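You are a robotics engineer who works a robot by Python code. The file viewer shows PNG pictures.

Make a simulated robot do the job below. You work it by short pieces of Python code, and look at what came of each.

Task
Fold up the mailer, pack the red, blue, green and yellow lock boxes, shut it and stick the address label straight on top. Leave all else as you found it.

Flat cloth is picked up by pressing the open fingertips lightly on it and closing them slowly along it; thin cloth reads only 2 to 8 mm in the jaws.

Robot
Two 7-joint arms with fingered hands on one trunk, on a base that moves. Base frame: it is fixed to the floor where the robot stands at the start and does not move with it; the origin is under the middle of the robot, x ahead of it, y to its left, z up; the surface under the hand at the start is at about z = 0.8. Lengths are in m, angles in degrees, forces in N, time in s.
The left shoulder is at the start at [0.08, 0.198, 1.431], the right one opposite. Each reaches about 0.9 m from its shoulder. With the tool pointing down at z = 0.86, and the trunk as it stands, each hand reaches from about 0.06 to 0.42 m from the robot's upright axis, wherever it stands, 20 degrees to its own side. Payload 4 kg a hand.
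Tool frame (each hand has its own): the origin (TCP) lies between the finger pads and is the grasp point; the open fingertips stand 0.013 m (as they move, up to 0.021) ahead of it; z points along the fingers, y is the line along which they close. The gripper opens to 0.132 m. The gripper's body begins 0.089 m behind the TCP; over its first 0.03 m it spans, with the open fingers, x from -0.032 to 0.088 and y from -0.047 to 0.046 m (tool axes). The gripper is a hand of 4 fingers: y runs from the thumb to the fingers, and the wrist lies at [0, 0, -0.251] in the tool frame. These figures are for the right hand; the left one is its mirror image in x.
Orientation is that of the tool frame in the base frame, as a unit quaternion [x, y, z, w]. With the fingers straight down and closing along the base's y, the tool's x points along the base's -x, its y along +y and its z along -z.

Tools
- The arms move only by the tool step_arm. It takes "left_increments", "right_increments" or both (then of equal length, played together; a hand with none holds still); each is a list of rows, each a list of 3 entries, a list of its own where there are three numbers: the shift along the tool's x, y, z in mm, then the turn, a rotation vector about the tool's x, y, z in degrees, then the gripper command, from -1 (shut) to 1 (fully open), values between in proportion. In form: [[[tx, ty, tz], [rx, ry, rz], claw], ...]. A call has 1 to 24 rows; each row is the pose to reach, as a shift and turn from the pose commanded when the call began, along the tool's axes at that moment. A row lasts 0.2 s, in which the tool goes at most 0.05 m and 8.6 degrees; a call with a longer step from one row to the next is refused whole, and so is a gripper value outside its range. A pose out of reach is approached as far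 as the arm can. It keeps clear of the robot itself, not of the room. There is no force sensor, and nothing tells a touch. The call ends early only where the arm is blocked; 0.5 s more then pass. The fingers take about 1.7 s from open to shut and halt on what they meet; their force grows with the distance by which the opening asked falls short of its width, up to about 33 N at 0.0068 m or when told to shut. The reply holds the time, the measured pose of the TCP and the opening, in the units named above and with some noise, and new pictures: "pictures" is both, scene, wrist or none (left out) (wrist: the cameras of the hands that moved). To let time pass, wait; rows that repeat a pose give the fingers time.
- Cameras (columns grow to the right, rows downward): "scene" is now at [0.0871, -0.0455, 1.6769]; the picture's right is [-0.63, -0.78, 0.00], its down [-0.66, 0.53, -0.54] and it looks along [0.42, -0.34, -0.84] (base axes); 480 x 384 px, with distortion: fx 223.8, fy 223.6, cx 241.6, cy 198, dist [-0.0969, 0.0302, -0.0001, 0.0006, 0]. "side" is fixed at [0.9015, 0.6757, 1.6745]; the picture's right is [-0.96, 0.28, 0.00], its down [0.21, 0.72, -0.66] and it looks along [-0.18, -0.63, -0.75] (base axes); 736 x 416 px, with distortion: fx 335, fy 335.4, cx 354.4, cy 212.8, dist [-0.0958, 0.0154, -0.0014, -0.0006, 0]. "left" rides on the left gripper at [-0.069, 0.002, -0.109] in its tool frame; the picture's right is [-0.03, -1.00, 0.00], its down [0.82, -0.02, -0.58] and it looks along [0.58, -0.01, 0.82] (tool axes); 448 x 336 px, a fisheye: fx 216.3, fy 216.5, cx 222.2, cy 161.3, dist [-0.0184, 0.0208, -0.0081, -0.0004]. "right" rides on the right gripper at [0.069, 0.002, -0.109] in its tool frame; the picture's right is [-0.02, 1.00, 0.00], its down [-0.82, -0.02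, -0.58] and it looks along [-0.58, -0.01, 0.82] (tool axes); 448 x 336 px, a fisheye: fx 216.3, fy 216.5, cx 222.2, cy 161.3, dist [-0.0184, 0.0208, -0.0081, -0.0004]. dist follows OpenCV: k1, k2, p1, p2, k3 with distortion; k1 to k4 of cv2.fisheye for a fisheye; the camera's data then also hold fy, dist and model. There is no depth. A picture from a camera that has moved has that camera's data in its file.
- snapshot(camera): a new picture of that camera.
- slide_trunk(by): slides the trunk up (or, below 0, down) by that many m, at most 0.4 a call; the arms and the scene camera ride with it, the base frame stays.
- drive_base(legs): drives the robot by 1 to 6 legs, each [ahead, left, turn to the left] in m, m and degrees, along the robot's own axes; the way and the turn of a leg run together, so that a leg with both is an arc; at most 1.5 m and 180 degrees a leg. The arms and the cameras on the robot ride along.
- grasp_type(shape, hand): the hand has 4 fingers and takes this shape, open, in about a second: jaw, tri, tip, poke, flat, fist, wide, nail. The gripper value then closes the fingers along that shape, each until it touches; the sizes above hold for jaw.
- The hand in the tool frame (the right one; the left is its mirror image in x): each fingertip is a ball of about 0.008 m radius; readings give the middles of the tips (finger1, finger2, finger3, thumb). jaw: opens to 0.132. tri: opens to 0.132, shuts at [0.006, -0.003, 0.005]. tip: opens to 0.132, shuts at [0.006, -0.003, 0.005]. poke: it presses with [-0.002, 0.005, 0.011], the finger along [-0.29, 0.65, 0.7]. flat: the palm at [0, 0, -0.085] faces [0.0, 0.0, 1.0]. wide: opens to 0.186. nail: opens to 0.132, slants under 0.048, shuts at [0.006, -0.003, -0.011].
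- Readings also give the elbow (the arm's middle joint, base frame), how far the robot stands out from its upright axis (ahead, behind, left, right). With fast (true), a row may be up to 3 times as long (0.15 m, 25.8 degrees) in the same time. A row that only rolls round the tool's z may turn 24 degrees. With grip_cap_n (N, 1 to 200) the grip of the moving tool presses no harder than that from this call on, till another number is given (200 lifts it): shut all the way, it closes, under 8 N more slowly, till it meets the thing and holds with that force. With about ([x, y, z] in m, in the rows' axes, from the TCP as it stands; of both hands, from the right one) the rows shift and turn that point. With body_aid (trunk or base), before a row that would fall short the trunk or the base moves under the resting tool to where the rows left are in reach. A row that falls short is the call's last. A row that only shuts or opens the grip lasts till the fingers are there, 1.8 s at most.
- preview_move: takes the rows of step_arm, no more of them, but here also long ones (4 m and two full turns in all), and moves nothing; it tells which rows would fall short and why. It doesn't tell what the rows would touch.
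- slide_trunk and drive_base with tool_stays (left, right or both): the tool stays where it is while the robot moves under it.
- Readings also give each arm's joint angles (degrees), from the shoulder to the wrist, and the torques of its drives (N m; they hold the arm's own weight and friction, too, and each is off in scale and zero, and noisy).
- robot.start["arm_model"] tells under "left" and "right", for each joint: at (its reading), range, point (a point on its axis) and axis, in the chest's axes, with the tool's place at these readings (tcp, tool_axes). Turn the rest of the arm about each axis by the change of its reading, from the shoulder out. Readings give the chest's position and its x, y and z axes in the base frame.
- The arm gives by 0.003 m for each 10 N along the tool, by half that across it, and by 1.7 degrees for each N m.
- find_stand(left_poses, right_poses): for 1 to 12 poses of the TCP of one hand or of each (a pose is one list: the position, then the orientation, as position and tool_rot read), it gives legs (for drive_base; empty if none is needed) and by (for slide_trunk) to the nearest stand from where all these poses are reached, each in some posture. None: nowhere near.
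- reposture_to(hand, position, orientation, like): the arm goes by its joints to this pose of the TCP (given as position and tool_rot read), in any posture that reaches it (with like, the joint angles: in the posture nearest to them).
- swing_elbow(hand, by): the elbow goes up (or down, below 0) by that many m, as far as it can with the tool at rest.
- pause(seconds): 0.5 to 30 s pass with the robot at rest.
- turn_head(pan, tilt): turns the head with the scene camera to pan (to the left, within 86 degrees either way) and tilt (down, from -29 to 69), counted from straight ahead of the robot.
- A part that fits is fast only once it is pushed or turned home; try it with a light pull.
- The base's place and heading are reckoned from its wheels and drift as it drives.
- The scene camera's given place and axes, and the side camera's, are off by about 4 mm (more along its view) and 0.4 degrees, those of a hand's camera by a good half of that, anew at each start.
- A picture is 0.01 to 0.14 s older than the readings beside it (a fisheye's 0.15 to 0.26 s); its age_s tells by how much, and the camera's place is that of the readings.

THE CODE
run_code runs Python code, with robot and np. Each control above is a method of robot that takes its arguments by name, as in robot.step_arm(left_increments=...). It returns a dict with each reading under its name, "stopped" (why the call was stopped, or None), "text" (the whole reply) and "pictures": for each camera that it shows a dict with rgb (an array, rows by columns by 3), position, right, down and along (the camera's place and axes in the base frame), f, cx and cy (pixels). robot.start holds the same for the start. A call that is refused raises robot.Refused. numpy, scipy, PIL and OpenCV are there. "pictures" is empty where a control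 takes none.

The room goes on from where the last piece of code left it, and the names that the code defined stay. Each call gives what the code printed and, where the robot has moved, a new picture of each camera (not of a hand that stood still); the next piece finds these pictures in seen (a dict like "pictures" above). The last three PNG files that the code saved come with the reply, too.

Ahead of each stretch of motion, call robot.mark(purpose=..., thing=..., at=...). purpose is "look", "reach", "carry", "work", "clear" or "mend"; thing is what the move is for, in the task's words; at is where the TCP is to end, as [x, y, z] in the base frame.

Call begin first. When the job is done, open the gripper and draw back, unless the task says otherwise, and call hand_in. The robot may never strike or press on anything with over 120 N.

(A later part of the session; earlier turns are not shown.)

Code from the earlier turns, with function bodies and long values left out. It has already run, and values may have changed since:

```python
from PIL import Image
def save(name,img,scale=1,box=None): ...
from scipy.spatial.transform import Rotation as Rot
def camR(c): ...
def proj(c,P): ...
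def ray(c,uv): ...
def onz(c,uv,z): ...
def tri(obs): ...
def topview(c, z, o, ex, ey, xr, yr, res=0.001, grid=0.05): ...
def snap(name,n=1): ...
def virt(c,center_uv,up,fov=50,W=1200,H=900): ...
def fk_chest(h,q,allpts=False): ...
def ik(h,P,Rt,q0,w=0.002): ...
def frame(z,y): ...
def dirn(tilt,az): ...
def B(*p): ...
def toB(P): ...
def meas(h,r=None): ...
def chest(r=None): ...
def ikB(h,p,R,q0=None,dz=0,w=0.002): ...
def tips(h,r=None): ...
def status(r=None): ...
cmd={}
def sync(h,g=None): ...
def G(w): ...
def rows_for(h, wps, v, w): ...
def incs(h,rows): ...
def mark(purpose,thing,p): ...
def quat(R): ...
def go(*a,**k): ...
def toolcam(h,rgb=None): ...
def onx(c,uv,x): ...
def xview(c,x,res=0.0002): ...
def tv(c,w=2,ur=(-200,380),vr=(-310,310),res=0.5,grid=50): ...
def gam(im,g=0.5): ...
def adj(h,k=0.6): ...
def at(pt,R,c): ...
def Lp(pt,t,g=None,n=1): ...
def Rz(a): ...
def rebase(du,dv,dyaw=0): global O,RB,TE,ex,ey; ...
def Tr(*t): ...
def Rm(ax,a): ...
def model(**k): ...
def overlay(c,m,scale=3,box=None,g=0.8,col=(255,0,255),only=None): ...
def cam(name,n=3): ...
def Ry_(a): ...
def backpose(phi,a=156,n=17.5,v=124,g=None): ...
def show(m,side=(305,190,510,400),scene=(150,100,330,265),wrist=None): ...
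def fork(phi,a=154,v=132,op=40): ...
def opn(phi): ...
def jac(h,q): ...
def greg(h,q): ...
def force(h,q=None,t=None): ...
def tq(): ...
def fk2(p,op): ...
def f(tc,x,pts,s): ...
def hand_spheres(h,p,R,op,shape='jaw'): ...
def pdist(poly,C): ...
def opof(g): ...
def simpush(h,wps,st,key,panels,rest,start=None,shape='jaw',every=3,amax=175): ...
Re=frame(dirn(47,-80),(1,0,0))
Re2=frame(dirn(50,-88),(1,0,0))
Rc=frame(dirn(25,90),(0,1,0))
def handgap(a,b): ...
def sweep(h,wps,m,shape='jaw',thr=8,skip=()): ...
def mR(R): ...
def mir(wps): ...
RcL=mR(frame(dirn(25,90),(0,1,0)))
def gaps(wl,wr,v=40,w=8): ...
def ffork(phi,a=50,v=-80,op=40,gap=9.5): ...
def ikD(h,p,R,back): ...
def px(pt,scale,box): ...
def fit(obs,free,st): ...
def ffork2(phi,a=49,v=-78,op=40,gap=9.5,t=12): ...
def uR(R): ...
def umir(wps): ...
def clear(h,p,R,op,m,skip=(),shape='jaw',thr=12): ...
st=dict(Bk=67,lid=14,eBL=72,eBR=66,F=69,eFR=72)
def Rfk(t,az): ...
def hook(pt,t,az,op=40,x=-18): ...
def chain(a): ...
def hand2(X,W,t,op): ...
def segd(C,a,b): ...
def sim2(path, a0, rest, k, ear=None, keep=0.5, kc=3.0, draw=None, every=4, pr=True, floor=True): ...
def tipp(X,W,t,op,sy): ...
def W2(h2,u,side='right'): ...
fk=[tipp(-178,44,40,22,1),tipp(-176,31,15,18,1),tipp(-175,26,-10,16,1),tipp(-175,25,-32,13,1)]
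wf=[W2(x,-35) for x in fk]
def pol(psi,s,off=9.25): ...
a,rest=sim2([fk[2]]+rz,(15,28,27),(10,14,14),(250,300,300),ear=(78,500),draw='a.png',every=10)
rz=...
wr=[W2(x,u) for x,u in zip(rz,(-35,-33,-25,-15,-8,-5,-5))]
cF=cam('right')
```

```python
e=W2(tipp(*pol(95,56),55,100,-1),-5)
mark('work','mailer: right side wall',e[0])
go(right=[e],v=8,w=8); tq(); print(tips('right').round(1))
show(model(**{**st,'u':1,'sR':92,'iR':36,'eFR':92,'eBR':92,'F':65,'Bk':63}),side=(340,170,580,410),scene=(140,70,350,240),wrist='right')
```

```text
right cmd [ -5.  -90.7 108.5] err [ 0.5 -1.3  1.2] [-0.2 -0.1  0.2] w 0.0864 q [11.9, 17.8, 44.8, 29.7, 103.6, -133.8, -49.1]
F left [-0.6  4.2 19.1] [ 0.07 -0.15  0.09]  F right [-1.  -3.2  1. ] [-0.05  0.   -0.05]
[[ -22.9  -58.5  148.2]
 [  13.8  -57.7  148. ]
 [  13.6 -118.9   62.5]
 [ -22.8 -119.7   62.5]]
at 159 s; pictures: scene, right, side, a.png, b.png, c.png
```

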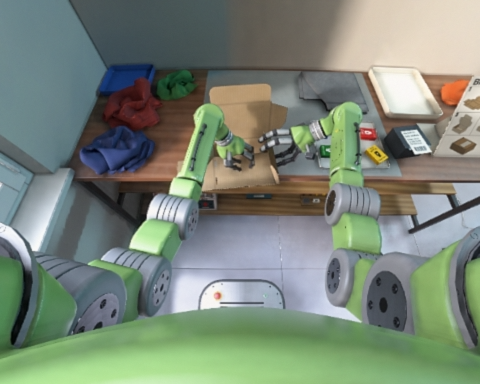

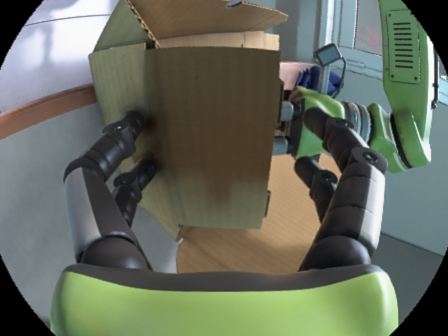

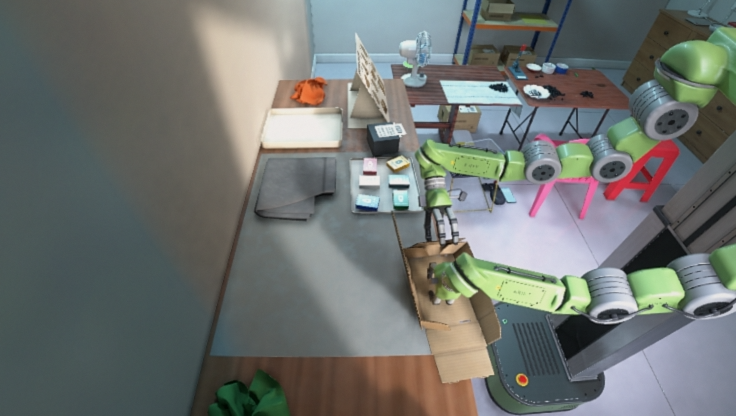

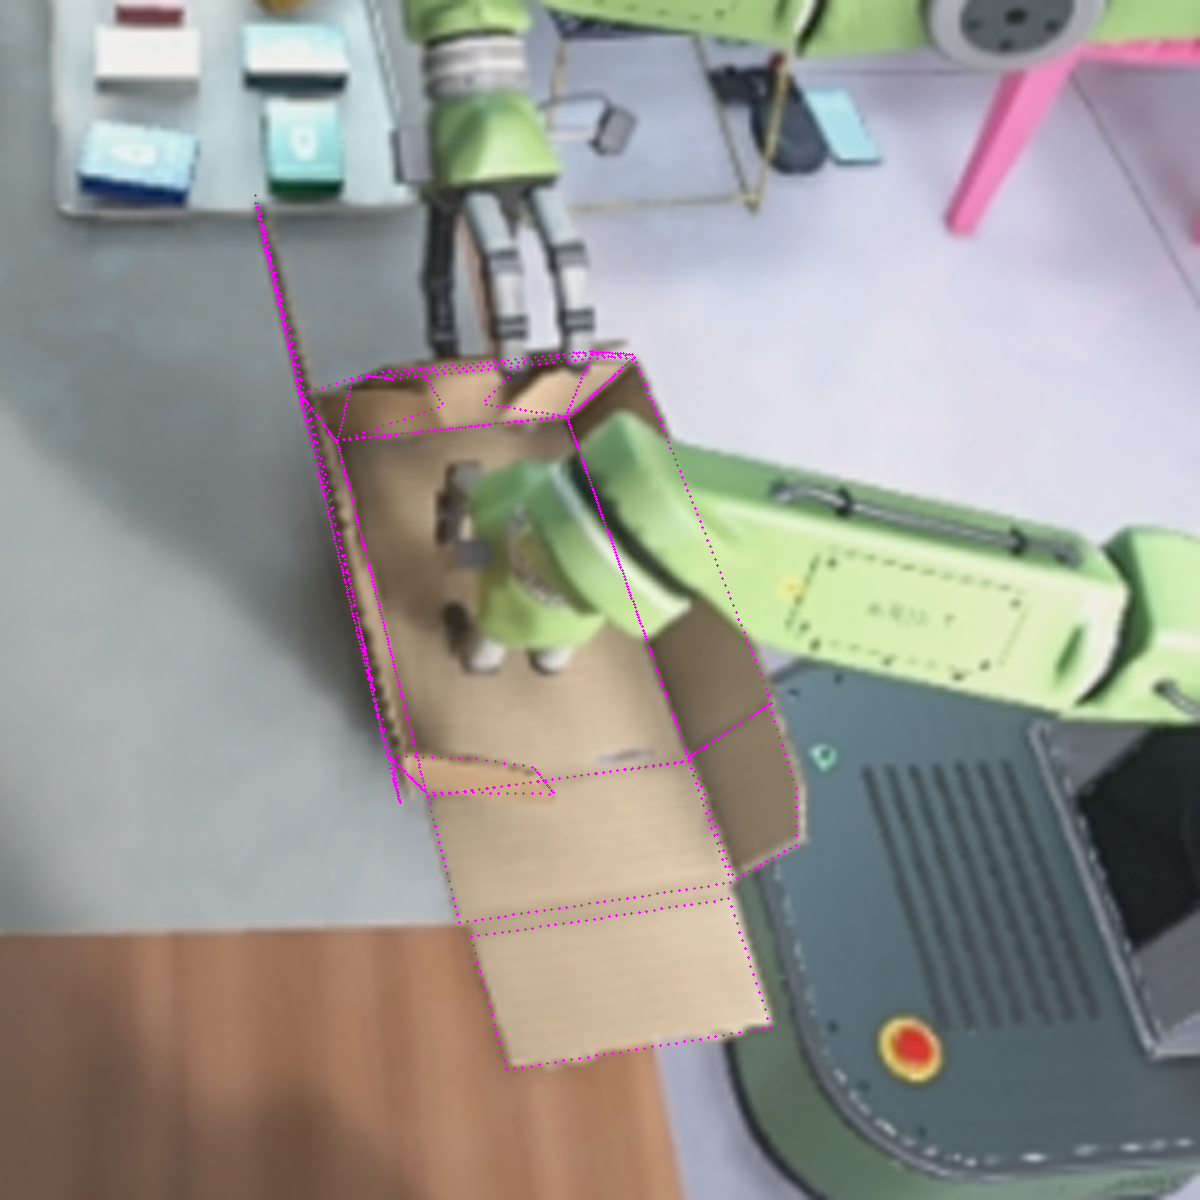

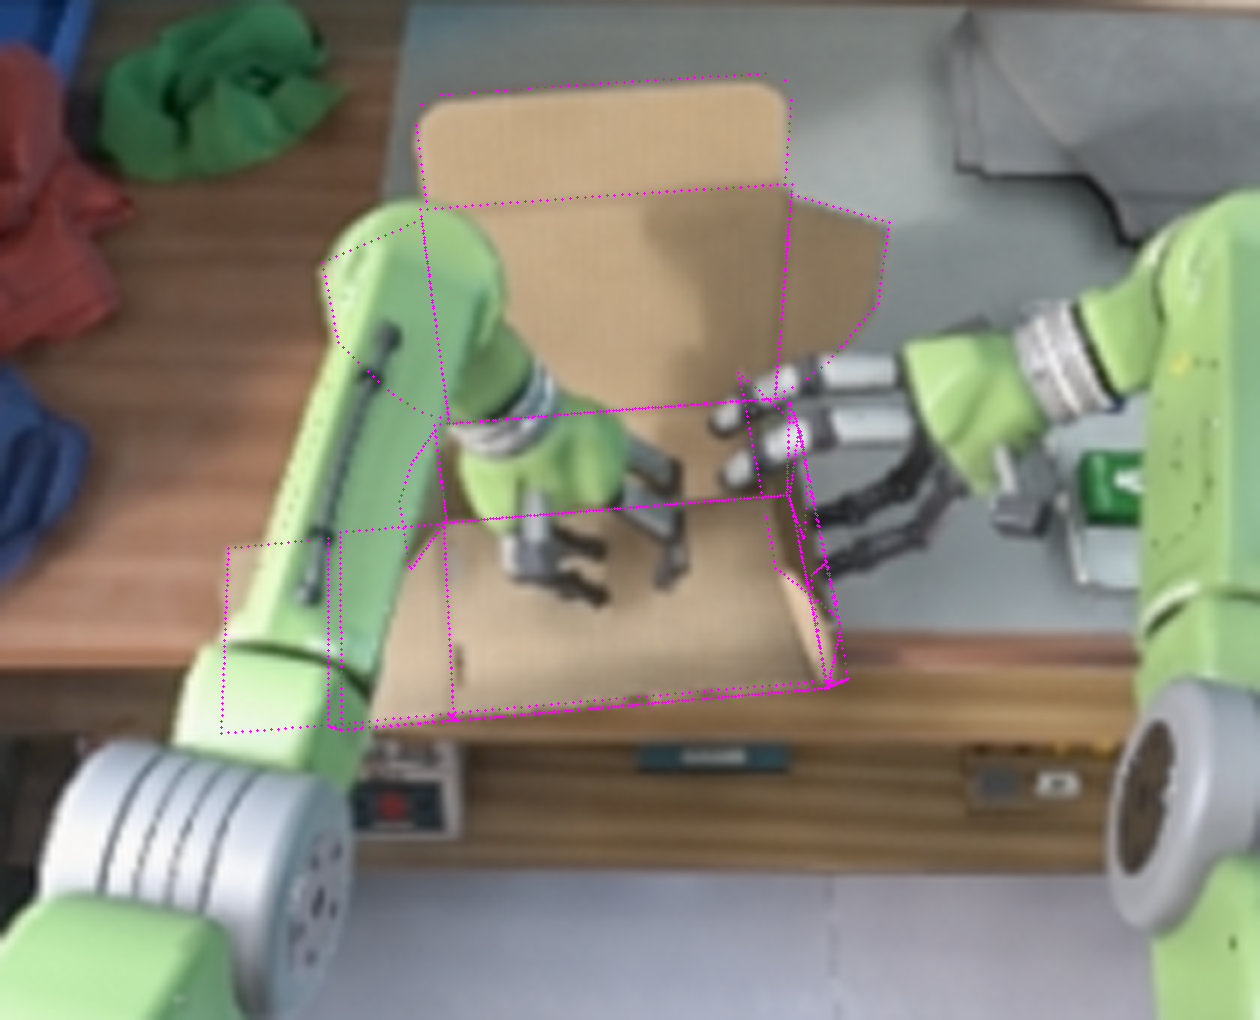

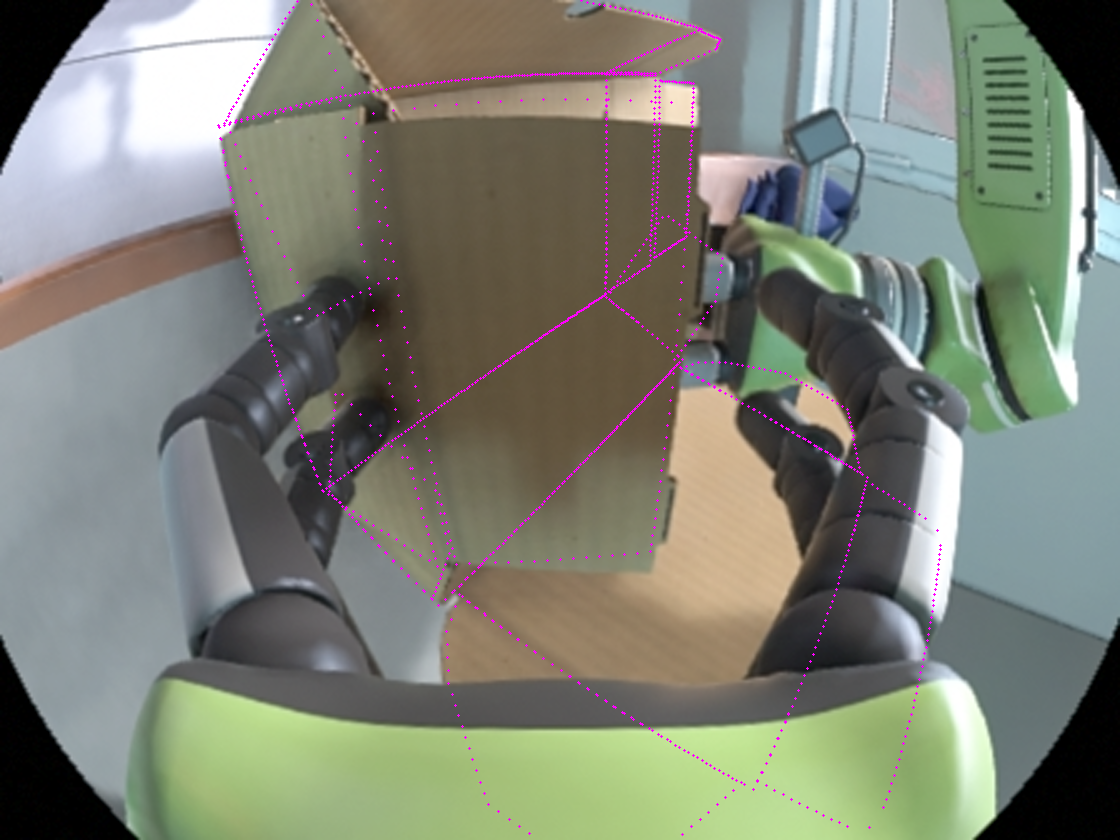

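```python
print(Re.round(2),Re2.round(2),uR(Re).round(2),uR(Re2).round(2),Rc.round(2),sep='\n')
st.update(F=66,Bk=66,sR=45,iR=36)
Ra,Rb=uR(Re),uR(Re2)
earL=[((-150,176,36),Ra,-1),((-120,166,34),Ra,-1),((-95,160,34),Ra,-1),((-70,150,38),Ra,-1),((-49,128,42),Ra,-1),((-41,103,45),Rb,-1),((-41,94,45),Rb,-1),((-30,108,66),Rb,-1),((-28,135,95),Rb,-1)]
simpush('left',earL[1:],st,'eFL',['eFL'],0,start=earL[0],every=3)
q=None
for wp in earL:
    r=ikB('left',wp[0],wp[1],q); q=r[0]; print(wp[0],q.round(0),round(r[1],4))
hold=((14,-3,18.2),Rc,-1)
print([handgap((np.array(x[0]),x[1],0),(np.array(hold[0]),Rc,0)) for x in earL])
```

```text
[[-0.    0.99  0.13]
 [ 0.69  0.09 -0.72]
 [-0.73  0.09 -0.68]]
[[-0.    1.    0.03]
 [ 0.64  0.02 -0.77]
 [-0.77  0.02 -0.64]]
[[ 0.    0.99 -0.13]
 [ 0.69 -0.09 -0.72]
 [-0.73 -0.09 -0.68]]
[[ 0.    1.   -0.03]
 [ 0.64 -0.02 -0.77]
 [-0.77 -0.02 -0.64]]
[[-1.   -0.    0.  ]
 [ 0.    0.91  0.42]
 [-0.    0.42 -0.91]]
[-146.  175.   36.] eFL 0 - {}
[-135.  171.   35.] eFL 3 f-1+1_1 {}
[-124.  167.   34.] eFL 21 f-1+1_1 {}
[-113.  164.   34.] eFL 33 f-1+1_1 {}
[-102.  162.   34.] eFL 42 f-1+1_1 {}
[-91. 159.  35.] eFL 50 f-1+1_1 {'sL': (10, 'f+1+1_0')}
[-81. 154.  36.] eFL 60 f-1+1_1 {'sL': (8, 'f+1+1_0')}
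[-70. 150.  38.] eFL 72 f-1+1_0 {'sL': (10, 'f+1+1_0')}
[-62. 142.  40.] eFL 87 f-1+1_0 {'sL': (12, 'f+1+1_0')}
[-54. 134.  41.] eFL 99 f-1-1_0 {}
[-48. 124.  42.] eFL 111 f-1-1_0 {}
[-44. 114.  44.] eFL 123 f-1-1_0 {}
[-41. 103.  45.] eFL 130 f-1-1_0 {}
[-41.  94.  45.] eFL 137 f-1-1_0 {}
[-36. 100.  54.] eFL 128 f-1-1_0 {}
[-32. 106.  63.] eFL 119 f-1-1_0 {}
[-30. 113.  72.] eFL 107 f-1-1_0 {}
[-29. 122.  80.] eFL 84 f+1+1_0 {}
[-28. 130.  89.] eFL 78 f+1-1_0 {}
[-28. 135.  95.] eFL 72 f+1-1_0 {}
(-150, 176, 36) [  22.  -31.   75.   45.   97. -139.   41.] 0.0016
(-120, 166, 34) [  20.  -23.   71.   41.   95. -136.   41.] 0.0
(-95, 160, 34) [  18.  -16.   67.   38.   94. -134.   40.] 0.0
(-70, 150, 38) [  16.   -9.   63.   35.   93. -131.   40.] 0.0
(-49, 128, 42) [  13.   -4.   60.   34.   91. -127.   40.] 0.0
(-41, 103, 45) [  11.   -9.   59.   40.   90. -118.   37.] 0.0
(-41, 94, 45) [  10.   -9.   59.   40.   89. -117.   37.] 0.0
(-30, 108, 66) [  12.   -7.   61.   38.   91. -121.   39.] 0.0
(-28, 135, 95) [  15.   -7.   66.   36.   96. -128.   44.] 0.0
[(178, 'f-1+1_1', 'f+1+1_1'), (153, 'f-1+1_1', 'f+1+1_1'), (136, 'f-1+1_0', 'f+1+1_1'), (115, 'f-1+1_0', 'f+1+1_1'), (87, 'f-1+1_0', 'f+1+1_1'), (61, 'f-1+1_0', 'f+1+1_1'), (53, 'f-1+1_0', 'f+1+1_1'), (62, 'f-1+1_0', 'f+1+1_2'), (93, 'f-1+1_0', 'f+1+1_2')]
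at 159 s; pictures: none, as the robot has not moved
```

```python
ret=[tipp(-160,58,55,104,-1),tipp(-192,95,50,100,-1),tipp(-192,152,40,60,-1)]
a,rest=sim2([tipp(*pol(92,57),55,95,-1)]+ret,(91,18,18),(45,18,18),(200,300,300),ear=(78,300),every=12)
wR=[W2(ret[0],-5)+(3,),W2(ret[1],-3)+(2,),W2(ret[2],0)+(2,),((8,-90,170),Rc,G(20),3),((14,-12,120),Rc,-1,3),((14,-3,50),Rc,-1,2),((14,-3,26),Rc,-1,2)]
pl=cmd['left'][0].copy()
wL=[((14,-2,14.3),None,None,3),((14,4,60),None,G(20),2),((0,40,125),None,-1,2),((-90,150,125),Rot.from_matrix(RcL).__mul__(Rot.from_rotvec(0.6*Rot.from_matrix(RcL.T@Ra).as_rotvec())).as_matrix(),-1),((-140,180,85),Ra,-1),((-143,176,36),Ra,-1,2)]
wL[0]=(pl,None,None,3)
m=model(**st)
sweep('right',wR,m,thr=6,skip=('sR',)); print('--'); sweep('left',wL,m,thr=6)
gaps(wL,wR)
go(left=wL,right=wR,preview=True)
```

```text
[-95. 107.  55.  95.] psi 91 phi 36 (18,18) net [ 3.9 -0. ] {'out0T': 3.9} low 51
[-113.  109.   55.  100.] psi 73 phi 36 (18,18) net [1.5 0.5] {'out0T': 1.5} low 50
[-131.  111.   55.  104.] psi 58 phi 36 (18,18) net [0.6 0.2] {'out0T': 0.7} low 51
[-143.  125.   53.  102.] psi 48 phi 37 (19,18) net [0.1 0. ] {'out0T': 0.1} low 67
[-155.  138.   51.  101.] psi 45 phi 36 (18,18) net [0. 0.] {} low 82
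[-161.  155.   47.   87.] psi 45 phi 36 (18,18) net [0. 0.] {} low 106
[-165.  173.   42.   68.] psi 45 phi 36 (18,18) net [0. 0.] {} low 133
[-166.  180.   40.   60.] psi 45 phi 36 (18,18) net [0. 0.] {} low 144
right [  -5. -100.  109.] {'eFR': (-5, 'f+1-1_0'), 'iR': (-10, 'f-1-1_1')}
right [  -5. -110.  109.] {'eFR': (-3, 'f+1-1_0'), 'iR': (-10, 'f+1-1_1')}
right [  -5. -120.  110.] {'iR': (-9, 'f+1-1_1')}
right [  -5. -130.  110.] {'iR': (-8, 'f+1-1_0')}
right [  -5. -135.  117.] {'iR': (-9, 'f+1-1_0')}
right [  -4. -141.  123.] {'iR': (-6, 'f+1-1_0')}
right [  -4. -147.  130.] {'iR': (-1, 'f+1-1_0')}
right [  -3. -153.  136.] {'iR': (4, 'f+1-1_0')}
right [  -2. -162.  161.] {'iR': (6, 'f+1-1_0')}
--
left [14. -2. 14.] {'base': (-9, 'f-1-1_0'), 'table': (-8, 'f-1-1_0')}
left [14. -1. 23.] {'base': (-1, 'f-1-1_0'), 'table': (2, 'f-1-1_0')}
hand gaps [61, 74, 84, 90, 99, 114, 138, 131, 121, 113, 105, 99, 94, 109, 128, 139, 149, 157, 166, 176, 174, 174]
22 rows; every row is in reach
left fingertips at the last pose, as now bent (base frame): [[0.431, 0.471, 0.843], [0.435, 0.495, 0.817], [0.391, 0.507, 0.821], [0.388, 0.482, 0.847]]
right fingertips at the last pose, as now bent (base frame): [[0.527, 0.345, 0.846], [0.563, 0.339, 0.846], [0.546, 0.237, 0.798], [0.509, 0.243, 0.798]]
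at 159 s; pictures: scene, side
```

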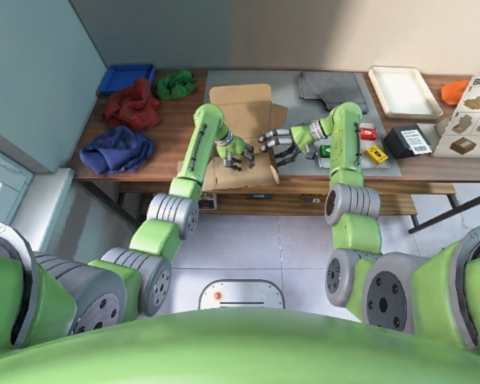

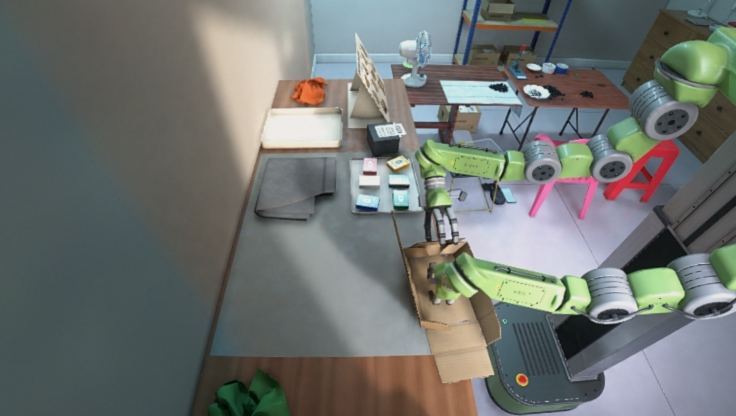

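```python
mark('reach','mailer: base (right hand) and front-left ear (left hand)',wL[-1][0])
go(left=wL,right=wR+[((14,-3,9),Rc,-1,3)]); tq(); print(tips('right').round(1))
show(model(**st),side=(340,170,580,410),scene=(140,70,350,240),wrist='right')
```

```text
left cmd [-143.  176.   36.] err [-0.5  0.9  1.7] [-0.4 -0.1  0. ] w 0.0 q [22.3, -30.7, 80.8, 36.8, 94.6, -136.0, 36.9]
right cmd [14. -3.  9.] err [ 2.  -1.5  7.2] [ 0.3 -0.5 -0. ] w 0.0003 q [-8.7, 20.1, 31.9, 43.0, 62.6, -113.6, -48.0]
F left [-0.7 -0.2  0.1] [ 0.05 -0.11  0.11]  F right [-5.6 -2.2 15.1] [ 0.03 -0.07 -0.09]
[[-2.   1.8 14.3]
 [34.2  2.  13.9]
 [34.4 -6.  10.6]
 [-2.2 -6.2 11. ]]
at 164 s; pictures: scene, right, left, side, a.png, b.png, c.png
```

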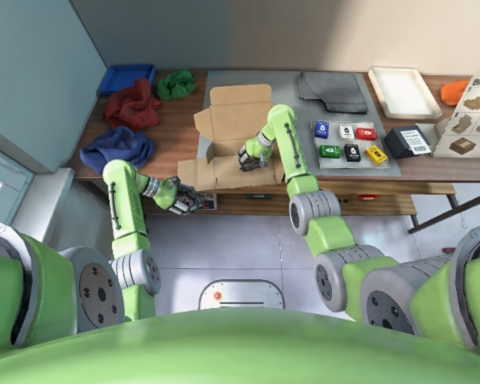

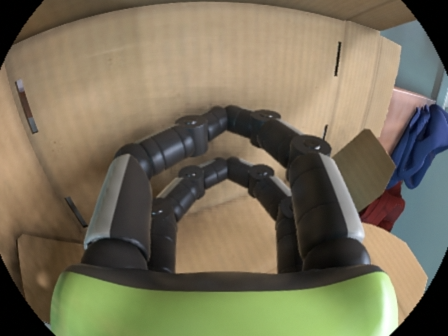

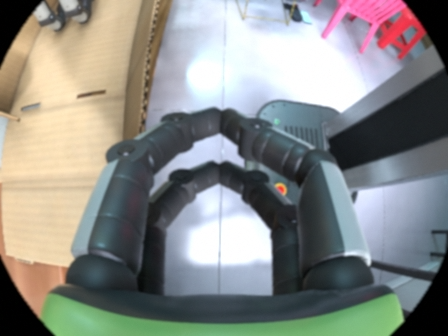

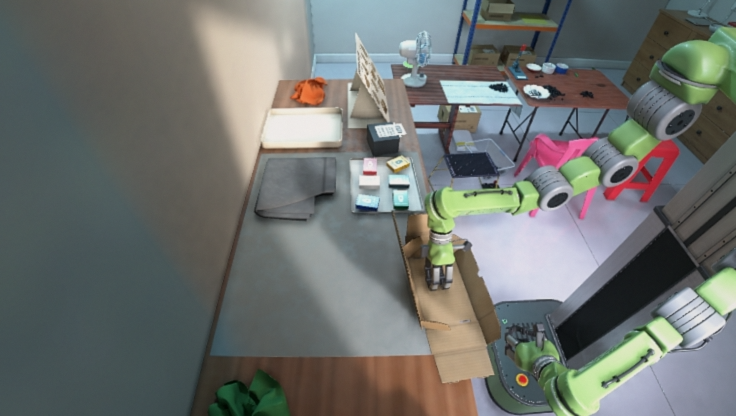

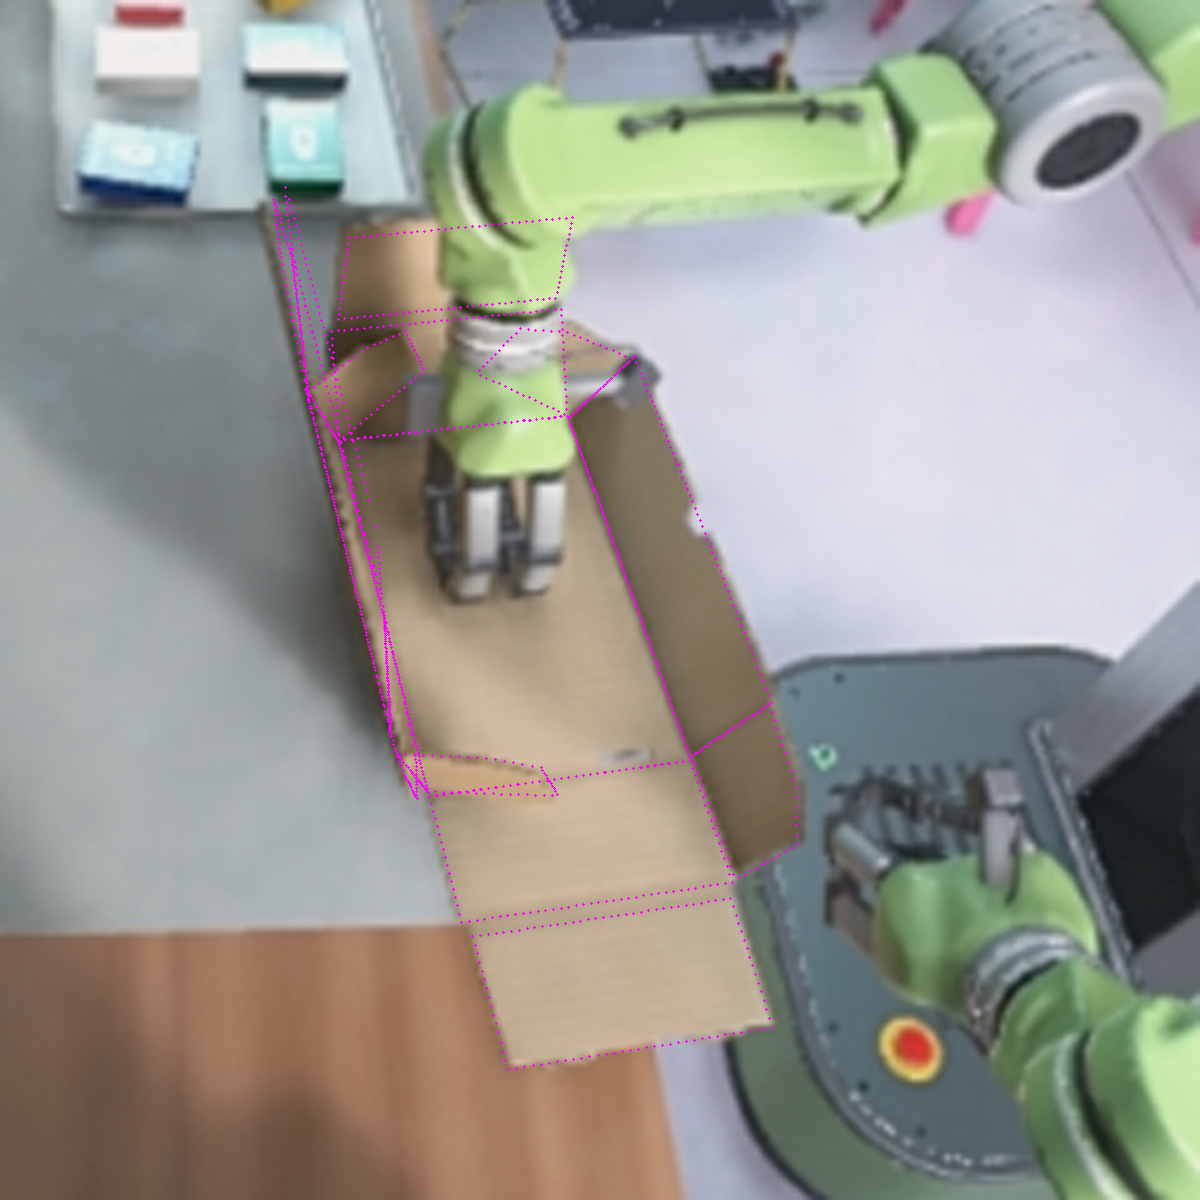

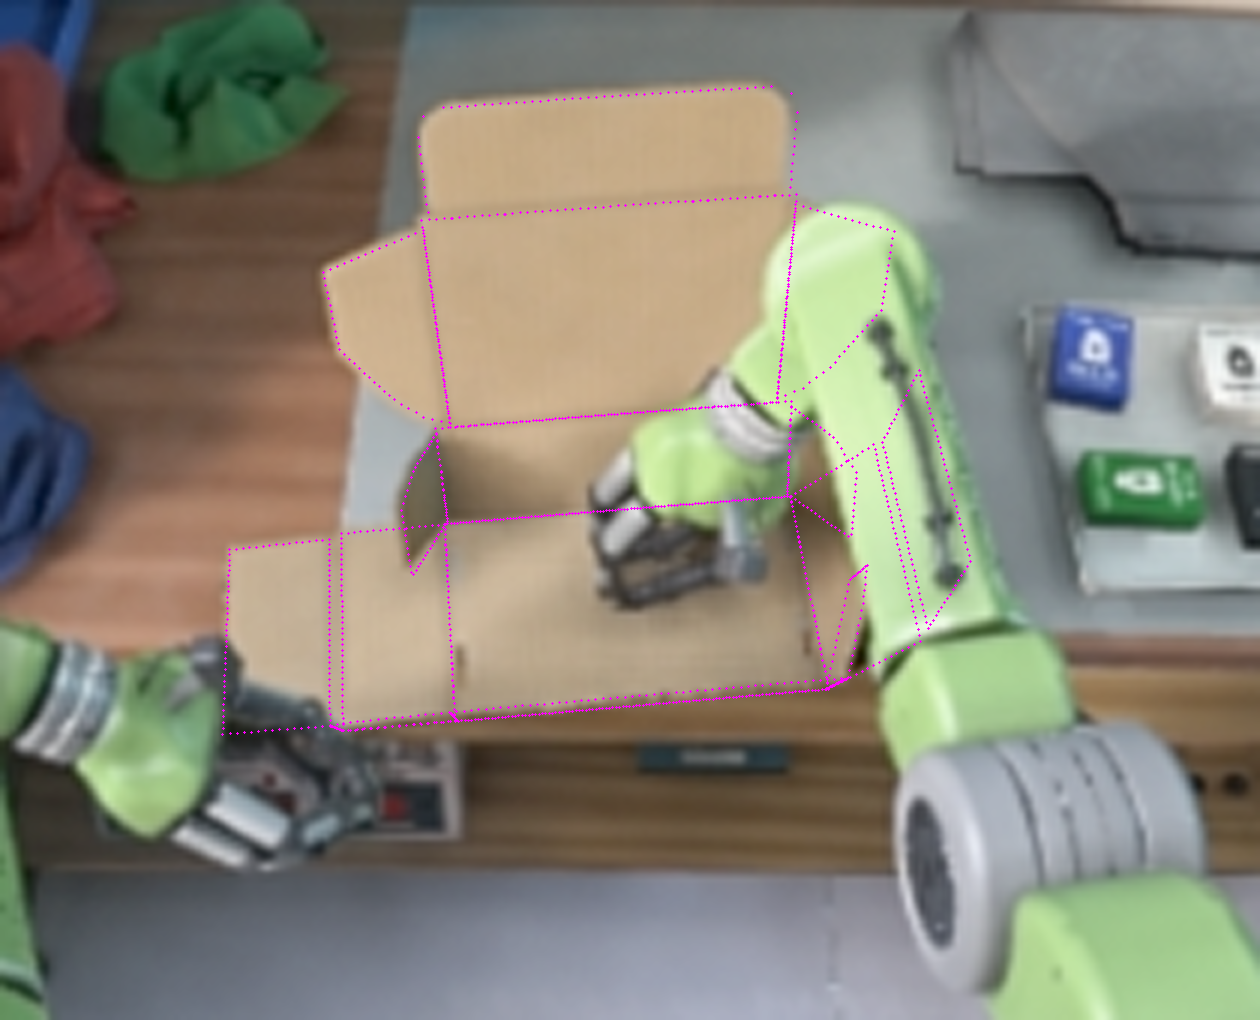

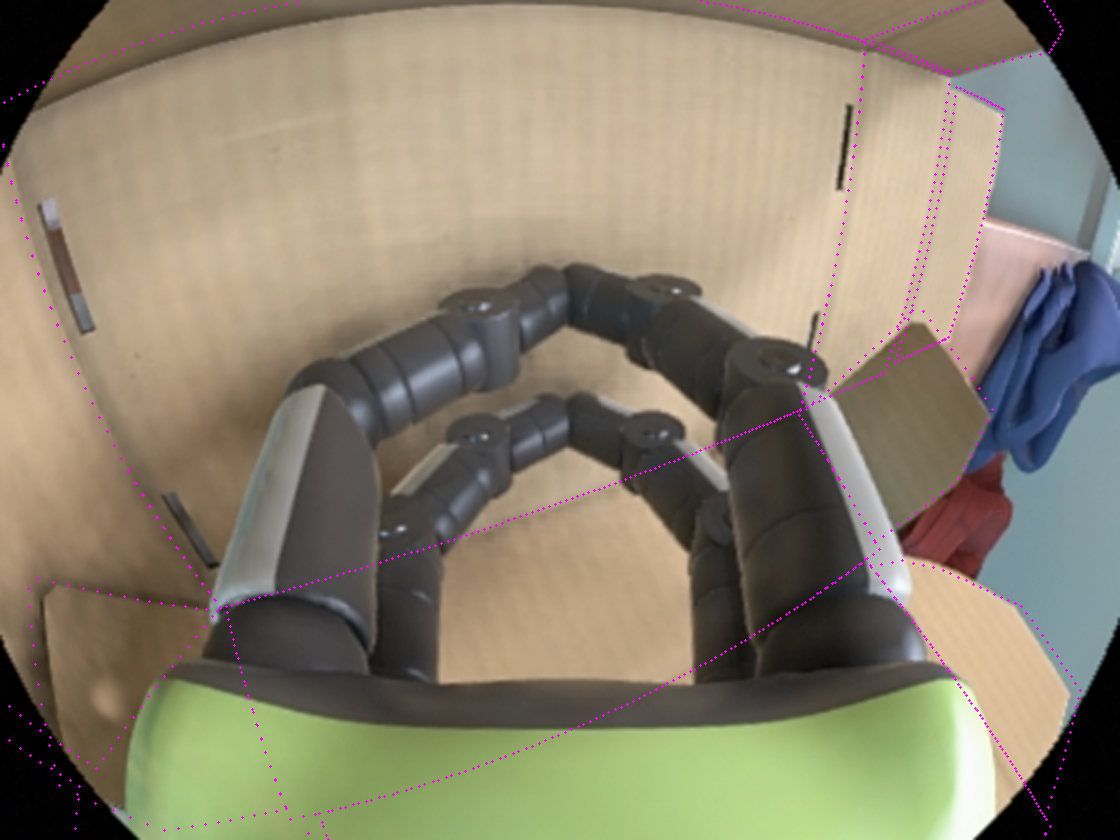

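```python
st.update(sR=43,iR=32)
ins=[tipp(-276,-14,64,34,-1),tipp(-210,-12,64,32,-1)]
fkL=[tipp(-206,8,55,28,-1),tipp(-178,40,38,22,1),tipp(-176,31,15,18,1),tipp(-175,26,-10,16,1),tipp(-175,25,-32,13,1)]
a,rest=sim2(ins+fkL,(0,0,0),(0,0,0),(500,600,600),every=10,floor=False)
Ri=W2(ins[0],-44,'left')[1]
def slerp(Ra_,Rb_,s): return Ra_@Rot.from_rotvec(s*Rot.from_matrix(Ra_.T@Rb_).as_rotvec()).as_matrix()
toins=[((-36,215,100),slerp(Rb,Ri,0.45),G(20)),((-44,280,55),slerp(Rb,Ri,0.9),G(34)),W2(ins[0],-44,'left')]
allw=earL[1:]+toins+[W2(ins[1],-44,'left')]+[W2(x,u,'left') for x,u in zip(fkL,(-44,-38,-35,-35,-35))]
q=None
for wp in allw:
    r=ikB('left',wp[0],wp[1],q); q=r[0]; print(np.round(wp[0]),q.round(0),round(r[1],4))
sv=list(cmd['left']); cmd['left']=[np.array(earL[-1][0],float),Rb,-1]
sweep('left',toins+[W2(ins[1],-44,'left')],model(**{**st,'eFL':70}),thr=8); cmd['left']=sv
gaps(allw,None)
go(left=allw,preview=True)
```

```text
[-270.   11.   64.   34.] psi 0 phi 0 (0,0) net [0. 0.] {} low -29
[-254.   11.   64.   34.] psi 0 phi 0 (0,0) net [0. 0.] {} low -28
[-239.   11.   64.   33.] psi 0 phi 0 (0,0) net [0. 0.] {} low -28
[-224.   11.   64.   33.] psi 0 phi 0 (0,0) net [0. 0.] {} low -27
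[-209.   12.   64.   32.] psi 0 phi 0 (0,0) net [0. 0.] {} low -27
[-200.   22.   59.   30.] psi 4 phi 3 (2,1) net [0.1 0.2] {'out0T': 0.1, 'out2': 0.1} low -13
[-197.   30.   50.   26.] psi 10 phi 5 (3,2) net [0.2 0.4] {'out0T': 0.3, 'out2': 0.2} low 1
[-196.   32.   40.   23.] psi 12 phi 11 (6,5) net [0.6 0.2] {'out1': 0.0, 'out2': 0.6} low 8
[-195.   32.   30.   21.] psi 15 phi 15 (8,7) net [0.8 0.2] {'out2': 0.9} low 10
[-194.   32.   20.   19.] psi 17 phi 20 (10,10) net [ 1.5 -0.2] {'out2': 1.6} low 13
[-193.   32.   10.   18.] psi 17 phi 31 (16,15) net [ 1.7 -0.8] {'in0T': 0.5, 'out2': 1.9} low 16
[-191.   33.    0.   17.] psi 16 phi 42 (22,21) net [ 2.4 -1.6] {'in0T': 0.7, 'out2': 2.8} low 20
[-190.   34.  -10.   16.] psi 14 phi 53 (27,26) net [ 3.  -2.3] {'in0T': 0.4, 'out2': 3.7} low 18
[-188.   35.  -20.   15.] psi 14 phi 63 (32,31) net [ 2.6 -2.7] {'in0T': 1.2, 'out1': 1.2, 'out2': 2.3} low 17
[-185.   37.  -30.   13.] psi 14 phi 73 (38,35) net [ 2.4 -3.2] {'in0T': 2.2, 'out1': 2.5, 'out2': 0.8} low 17
[-185.   37.  -32.   13.] psi 14 phi 75 (39,36) net [ 2.4 -3.3] {'in0T': 2.3, 'out1': 2.7, 'out2': 0.6} low 17
[-120  166   34] [  19.  -24.   76.   35.   92. -132.   37.] 0.0
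[-95 160  34] [  18.  -17.   72.   32.   91. -130.   37.] 0.0
[-70 150  38] [  16.  -10.   68.   29.   91. -128.   37.] 0.0
[-49 128  42] [  12.   -5.   64.   27.   89. -125.   37.] 0.0
[-41 103  45] [  11.   -9.   65.   33.   88. -116.   34.] 0.0
[-41  94  45] [  10.  -10.   65.   33.   88. -114.   34.] 0.0
[-30 108  66] [  11.   -7.   66.   31.   90. -118.   37.] 0.0
[-28 135  95] [  15.   -7.   71.   29.   94. -125.   41.] 0.0
[-36 215 100] [  27.   -5.   63.   35.  107. -137.    2.] 0.0
[-44 280  55] [  36.   12.   39.   32.  116. -147.  -43.] 0.0001
[-44. 270.  11.] [  35.   20.   24.   32.  109. -140.  -63.] 0.0001
[-44. 204.  12.] [  28.   10.   29.   41.  108. -133.  -61.] 0.0
[-44. 197.  29.] [  25.    3.   37.   50.  103. -133.  -52.] 0.0
[-38. 196.  32.] [  18.   -2.   43.   59.   88. -133.  -44.] 0.0
[-35. 194.  31.] [   6.   -3.   45.   65.   67. -136.  -34.] 0.0
[-35. 190.  34.] [  -9.    0.   44.   63.   45. -142.  -23.] 0.0
[-35. 185.  37.] [ -20.    9.   38.   54.   28. -147.  -14.] 0.0
left [-29. 144.  96.] {'eFL': (6, 'f+1-1_0')}
left [-44. 251.  11.] {'iL': (6, 'f+1-1_0')}
left [-44. 241.  11.] {'iL': (5, 'f+1-1_0')}
left [-44. 232.  11.] {'iL': (5, 'f+1-1_0')}
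left [-44. 223.  11.] {'iL': (5, 'f+1-1_0')}
left [-44. 213.  12.] {'iL': (5, 'f+1-1_0')}
left [-44. 204.  12.] {'iL': (4, 'f+1-1_1')}
hand gaps [152, 135, 115, 86, 61, 52, 63, 96, 109, 121, 135, 148, 161, 174, 183, 193, 203, 213, 225, 234, 228, 224, 191, 159, 155, 150, 149, 147, 144, 139, 136, 129, 122, 116, 110, 104, 99, 88, 59]
39 rows; every row is in reach
left fingertips at the last pose, as now bent (base frame): [[0.502, 0.484, 0.831], [0.537, 0.478, 0.831], [0.539, 0.485, 0.835], [0.503, 0.491, 0.835]]
at 164 s; pictures: scene, side
```

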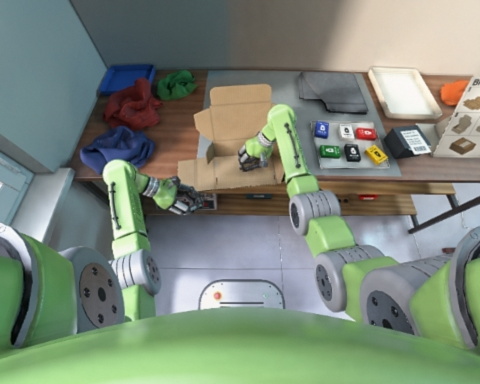

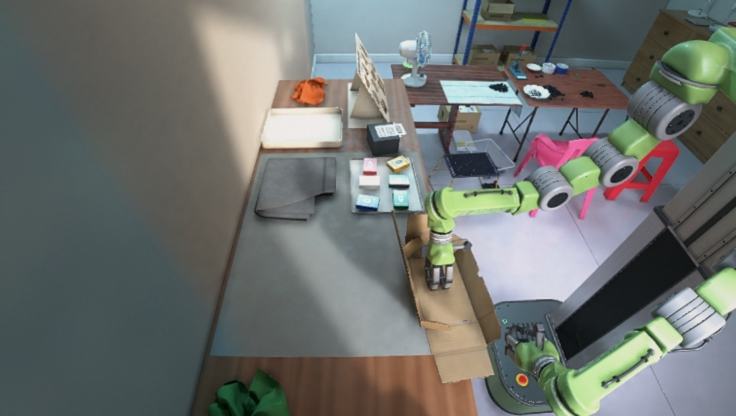

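```python
mark('work','mailer: front-left ear',earL[6][0])
go(left=earL[1:7],right=[((14,-3,6),None,None,2)],v=16,w=8); tq()
Image.fromarray(overlay(cam('side'),model(**{**st,'eFL':135}),5,(340,170,580,410))).save('c.png')
mark('reach','mailer: left side wall',toins[-1][0])
go(left=[earL[7]+(2,),earL[8]+(2,)]+toins[:2],v=40); tq()
st.update(eFL=69)
show(model(**st),side=(340,170,580,410),scene=(140,70,350,240))
```

```text
left cmd [-41.  94.  45.] err [ 0.9  0.3 -1.1] [-0.2  0.  -0.2] w 0.0 q [10.1, -9.5, 65.2, 31.8, 87.7, -114.5, 33.1]
right cmd [14. -3.  6.] err [ 2.3 -1.6  9.9] [ 0.3 -0.5 -0. ] w 0.0003 q [-8.7, 20.3, 31.7, 42.9, 62.5, -113.4, -48.2]
F left [-0.2  0.9  0.6] [-0.01 -0.04  0.05]  F right [-6.1 -3.4 18.7] [0.02 0.05 0.02]
left cmd [-44. 280.  55.] err [0.4 0.4 0.2] [-0.3 -0.1 -0.1] w 0.0326 q [36.6, 12.1, 40.6, 29.1, 115.4, -146.6, -44.8]
F left [-1.5  1.   1.1] [-0.08 -0.02  0.11]  F right [-7.4 -4.2 19.6] [ 0.07 -0.06 -0.1 ]
at 171 s; pictures: scene, left, side, c.png, a.png, b.png
```

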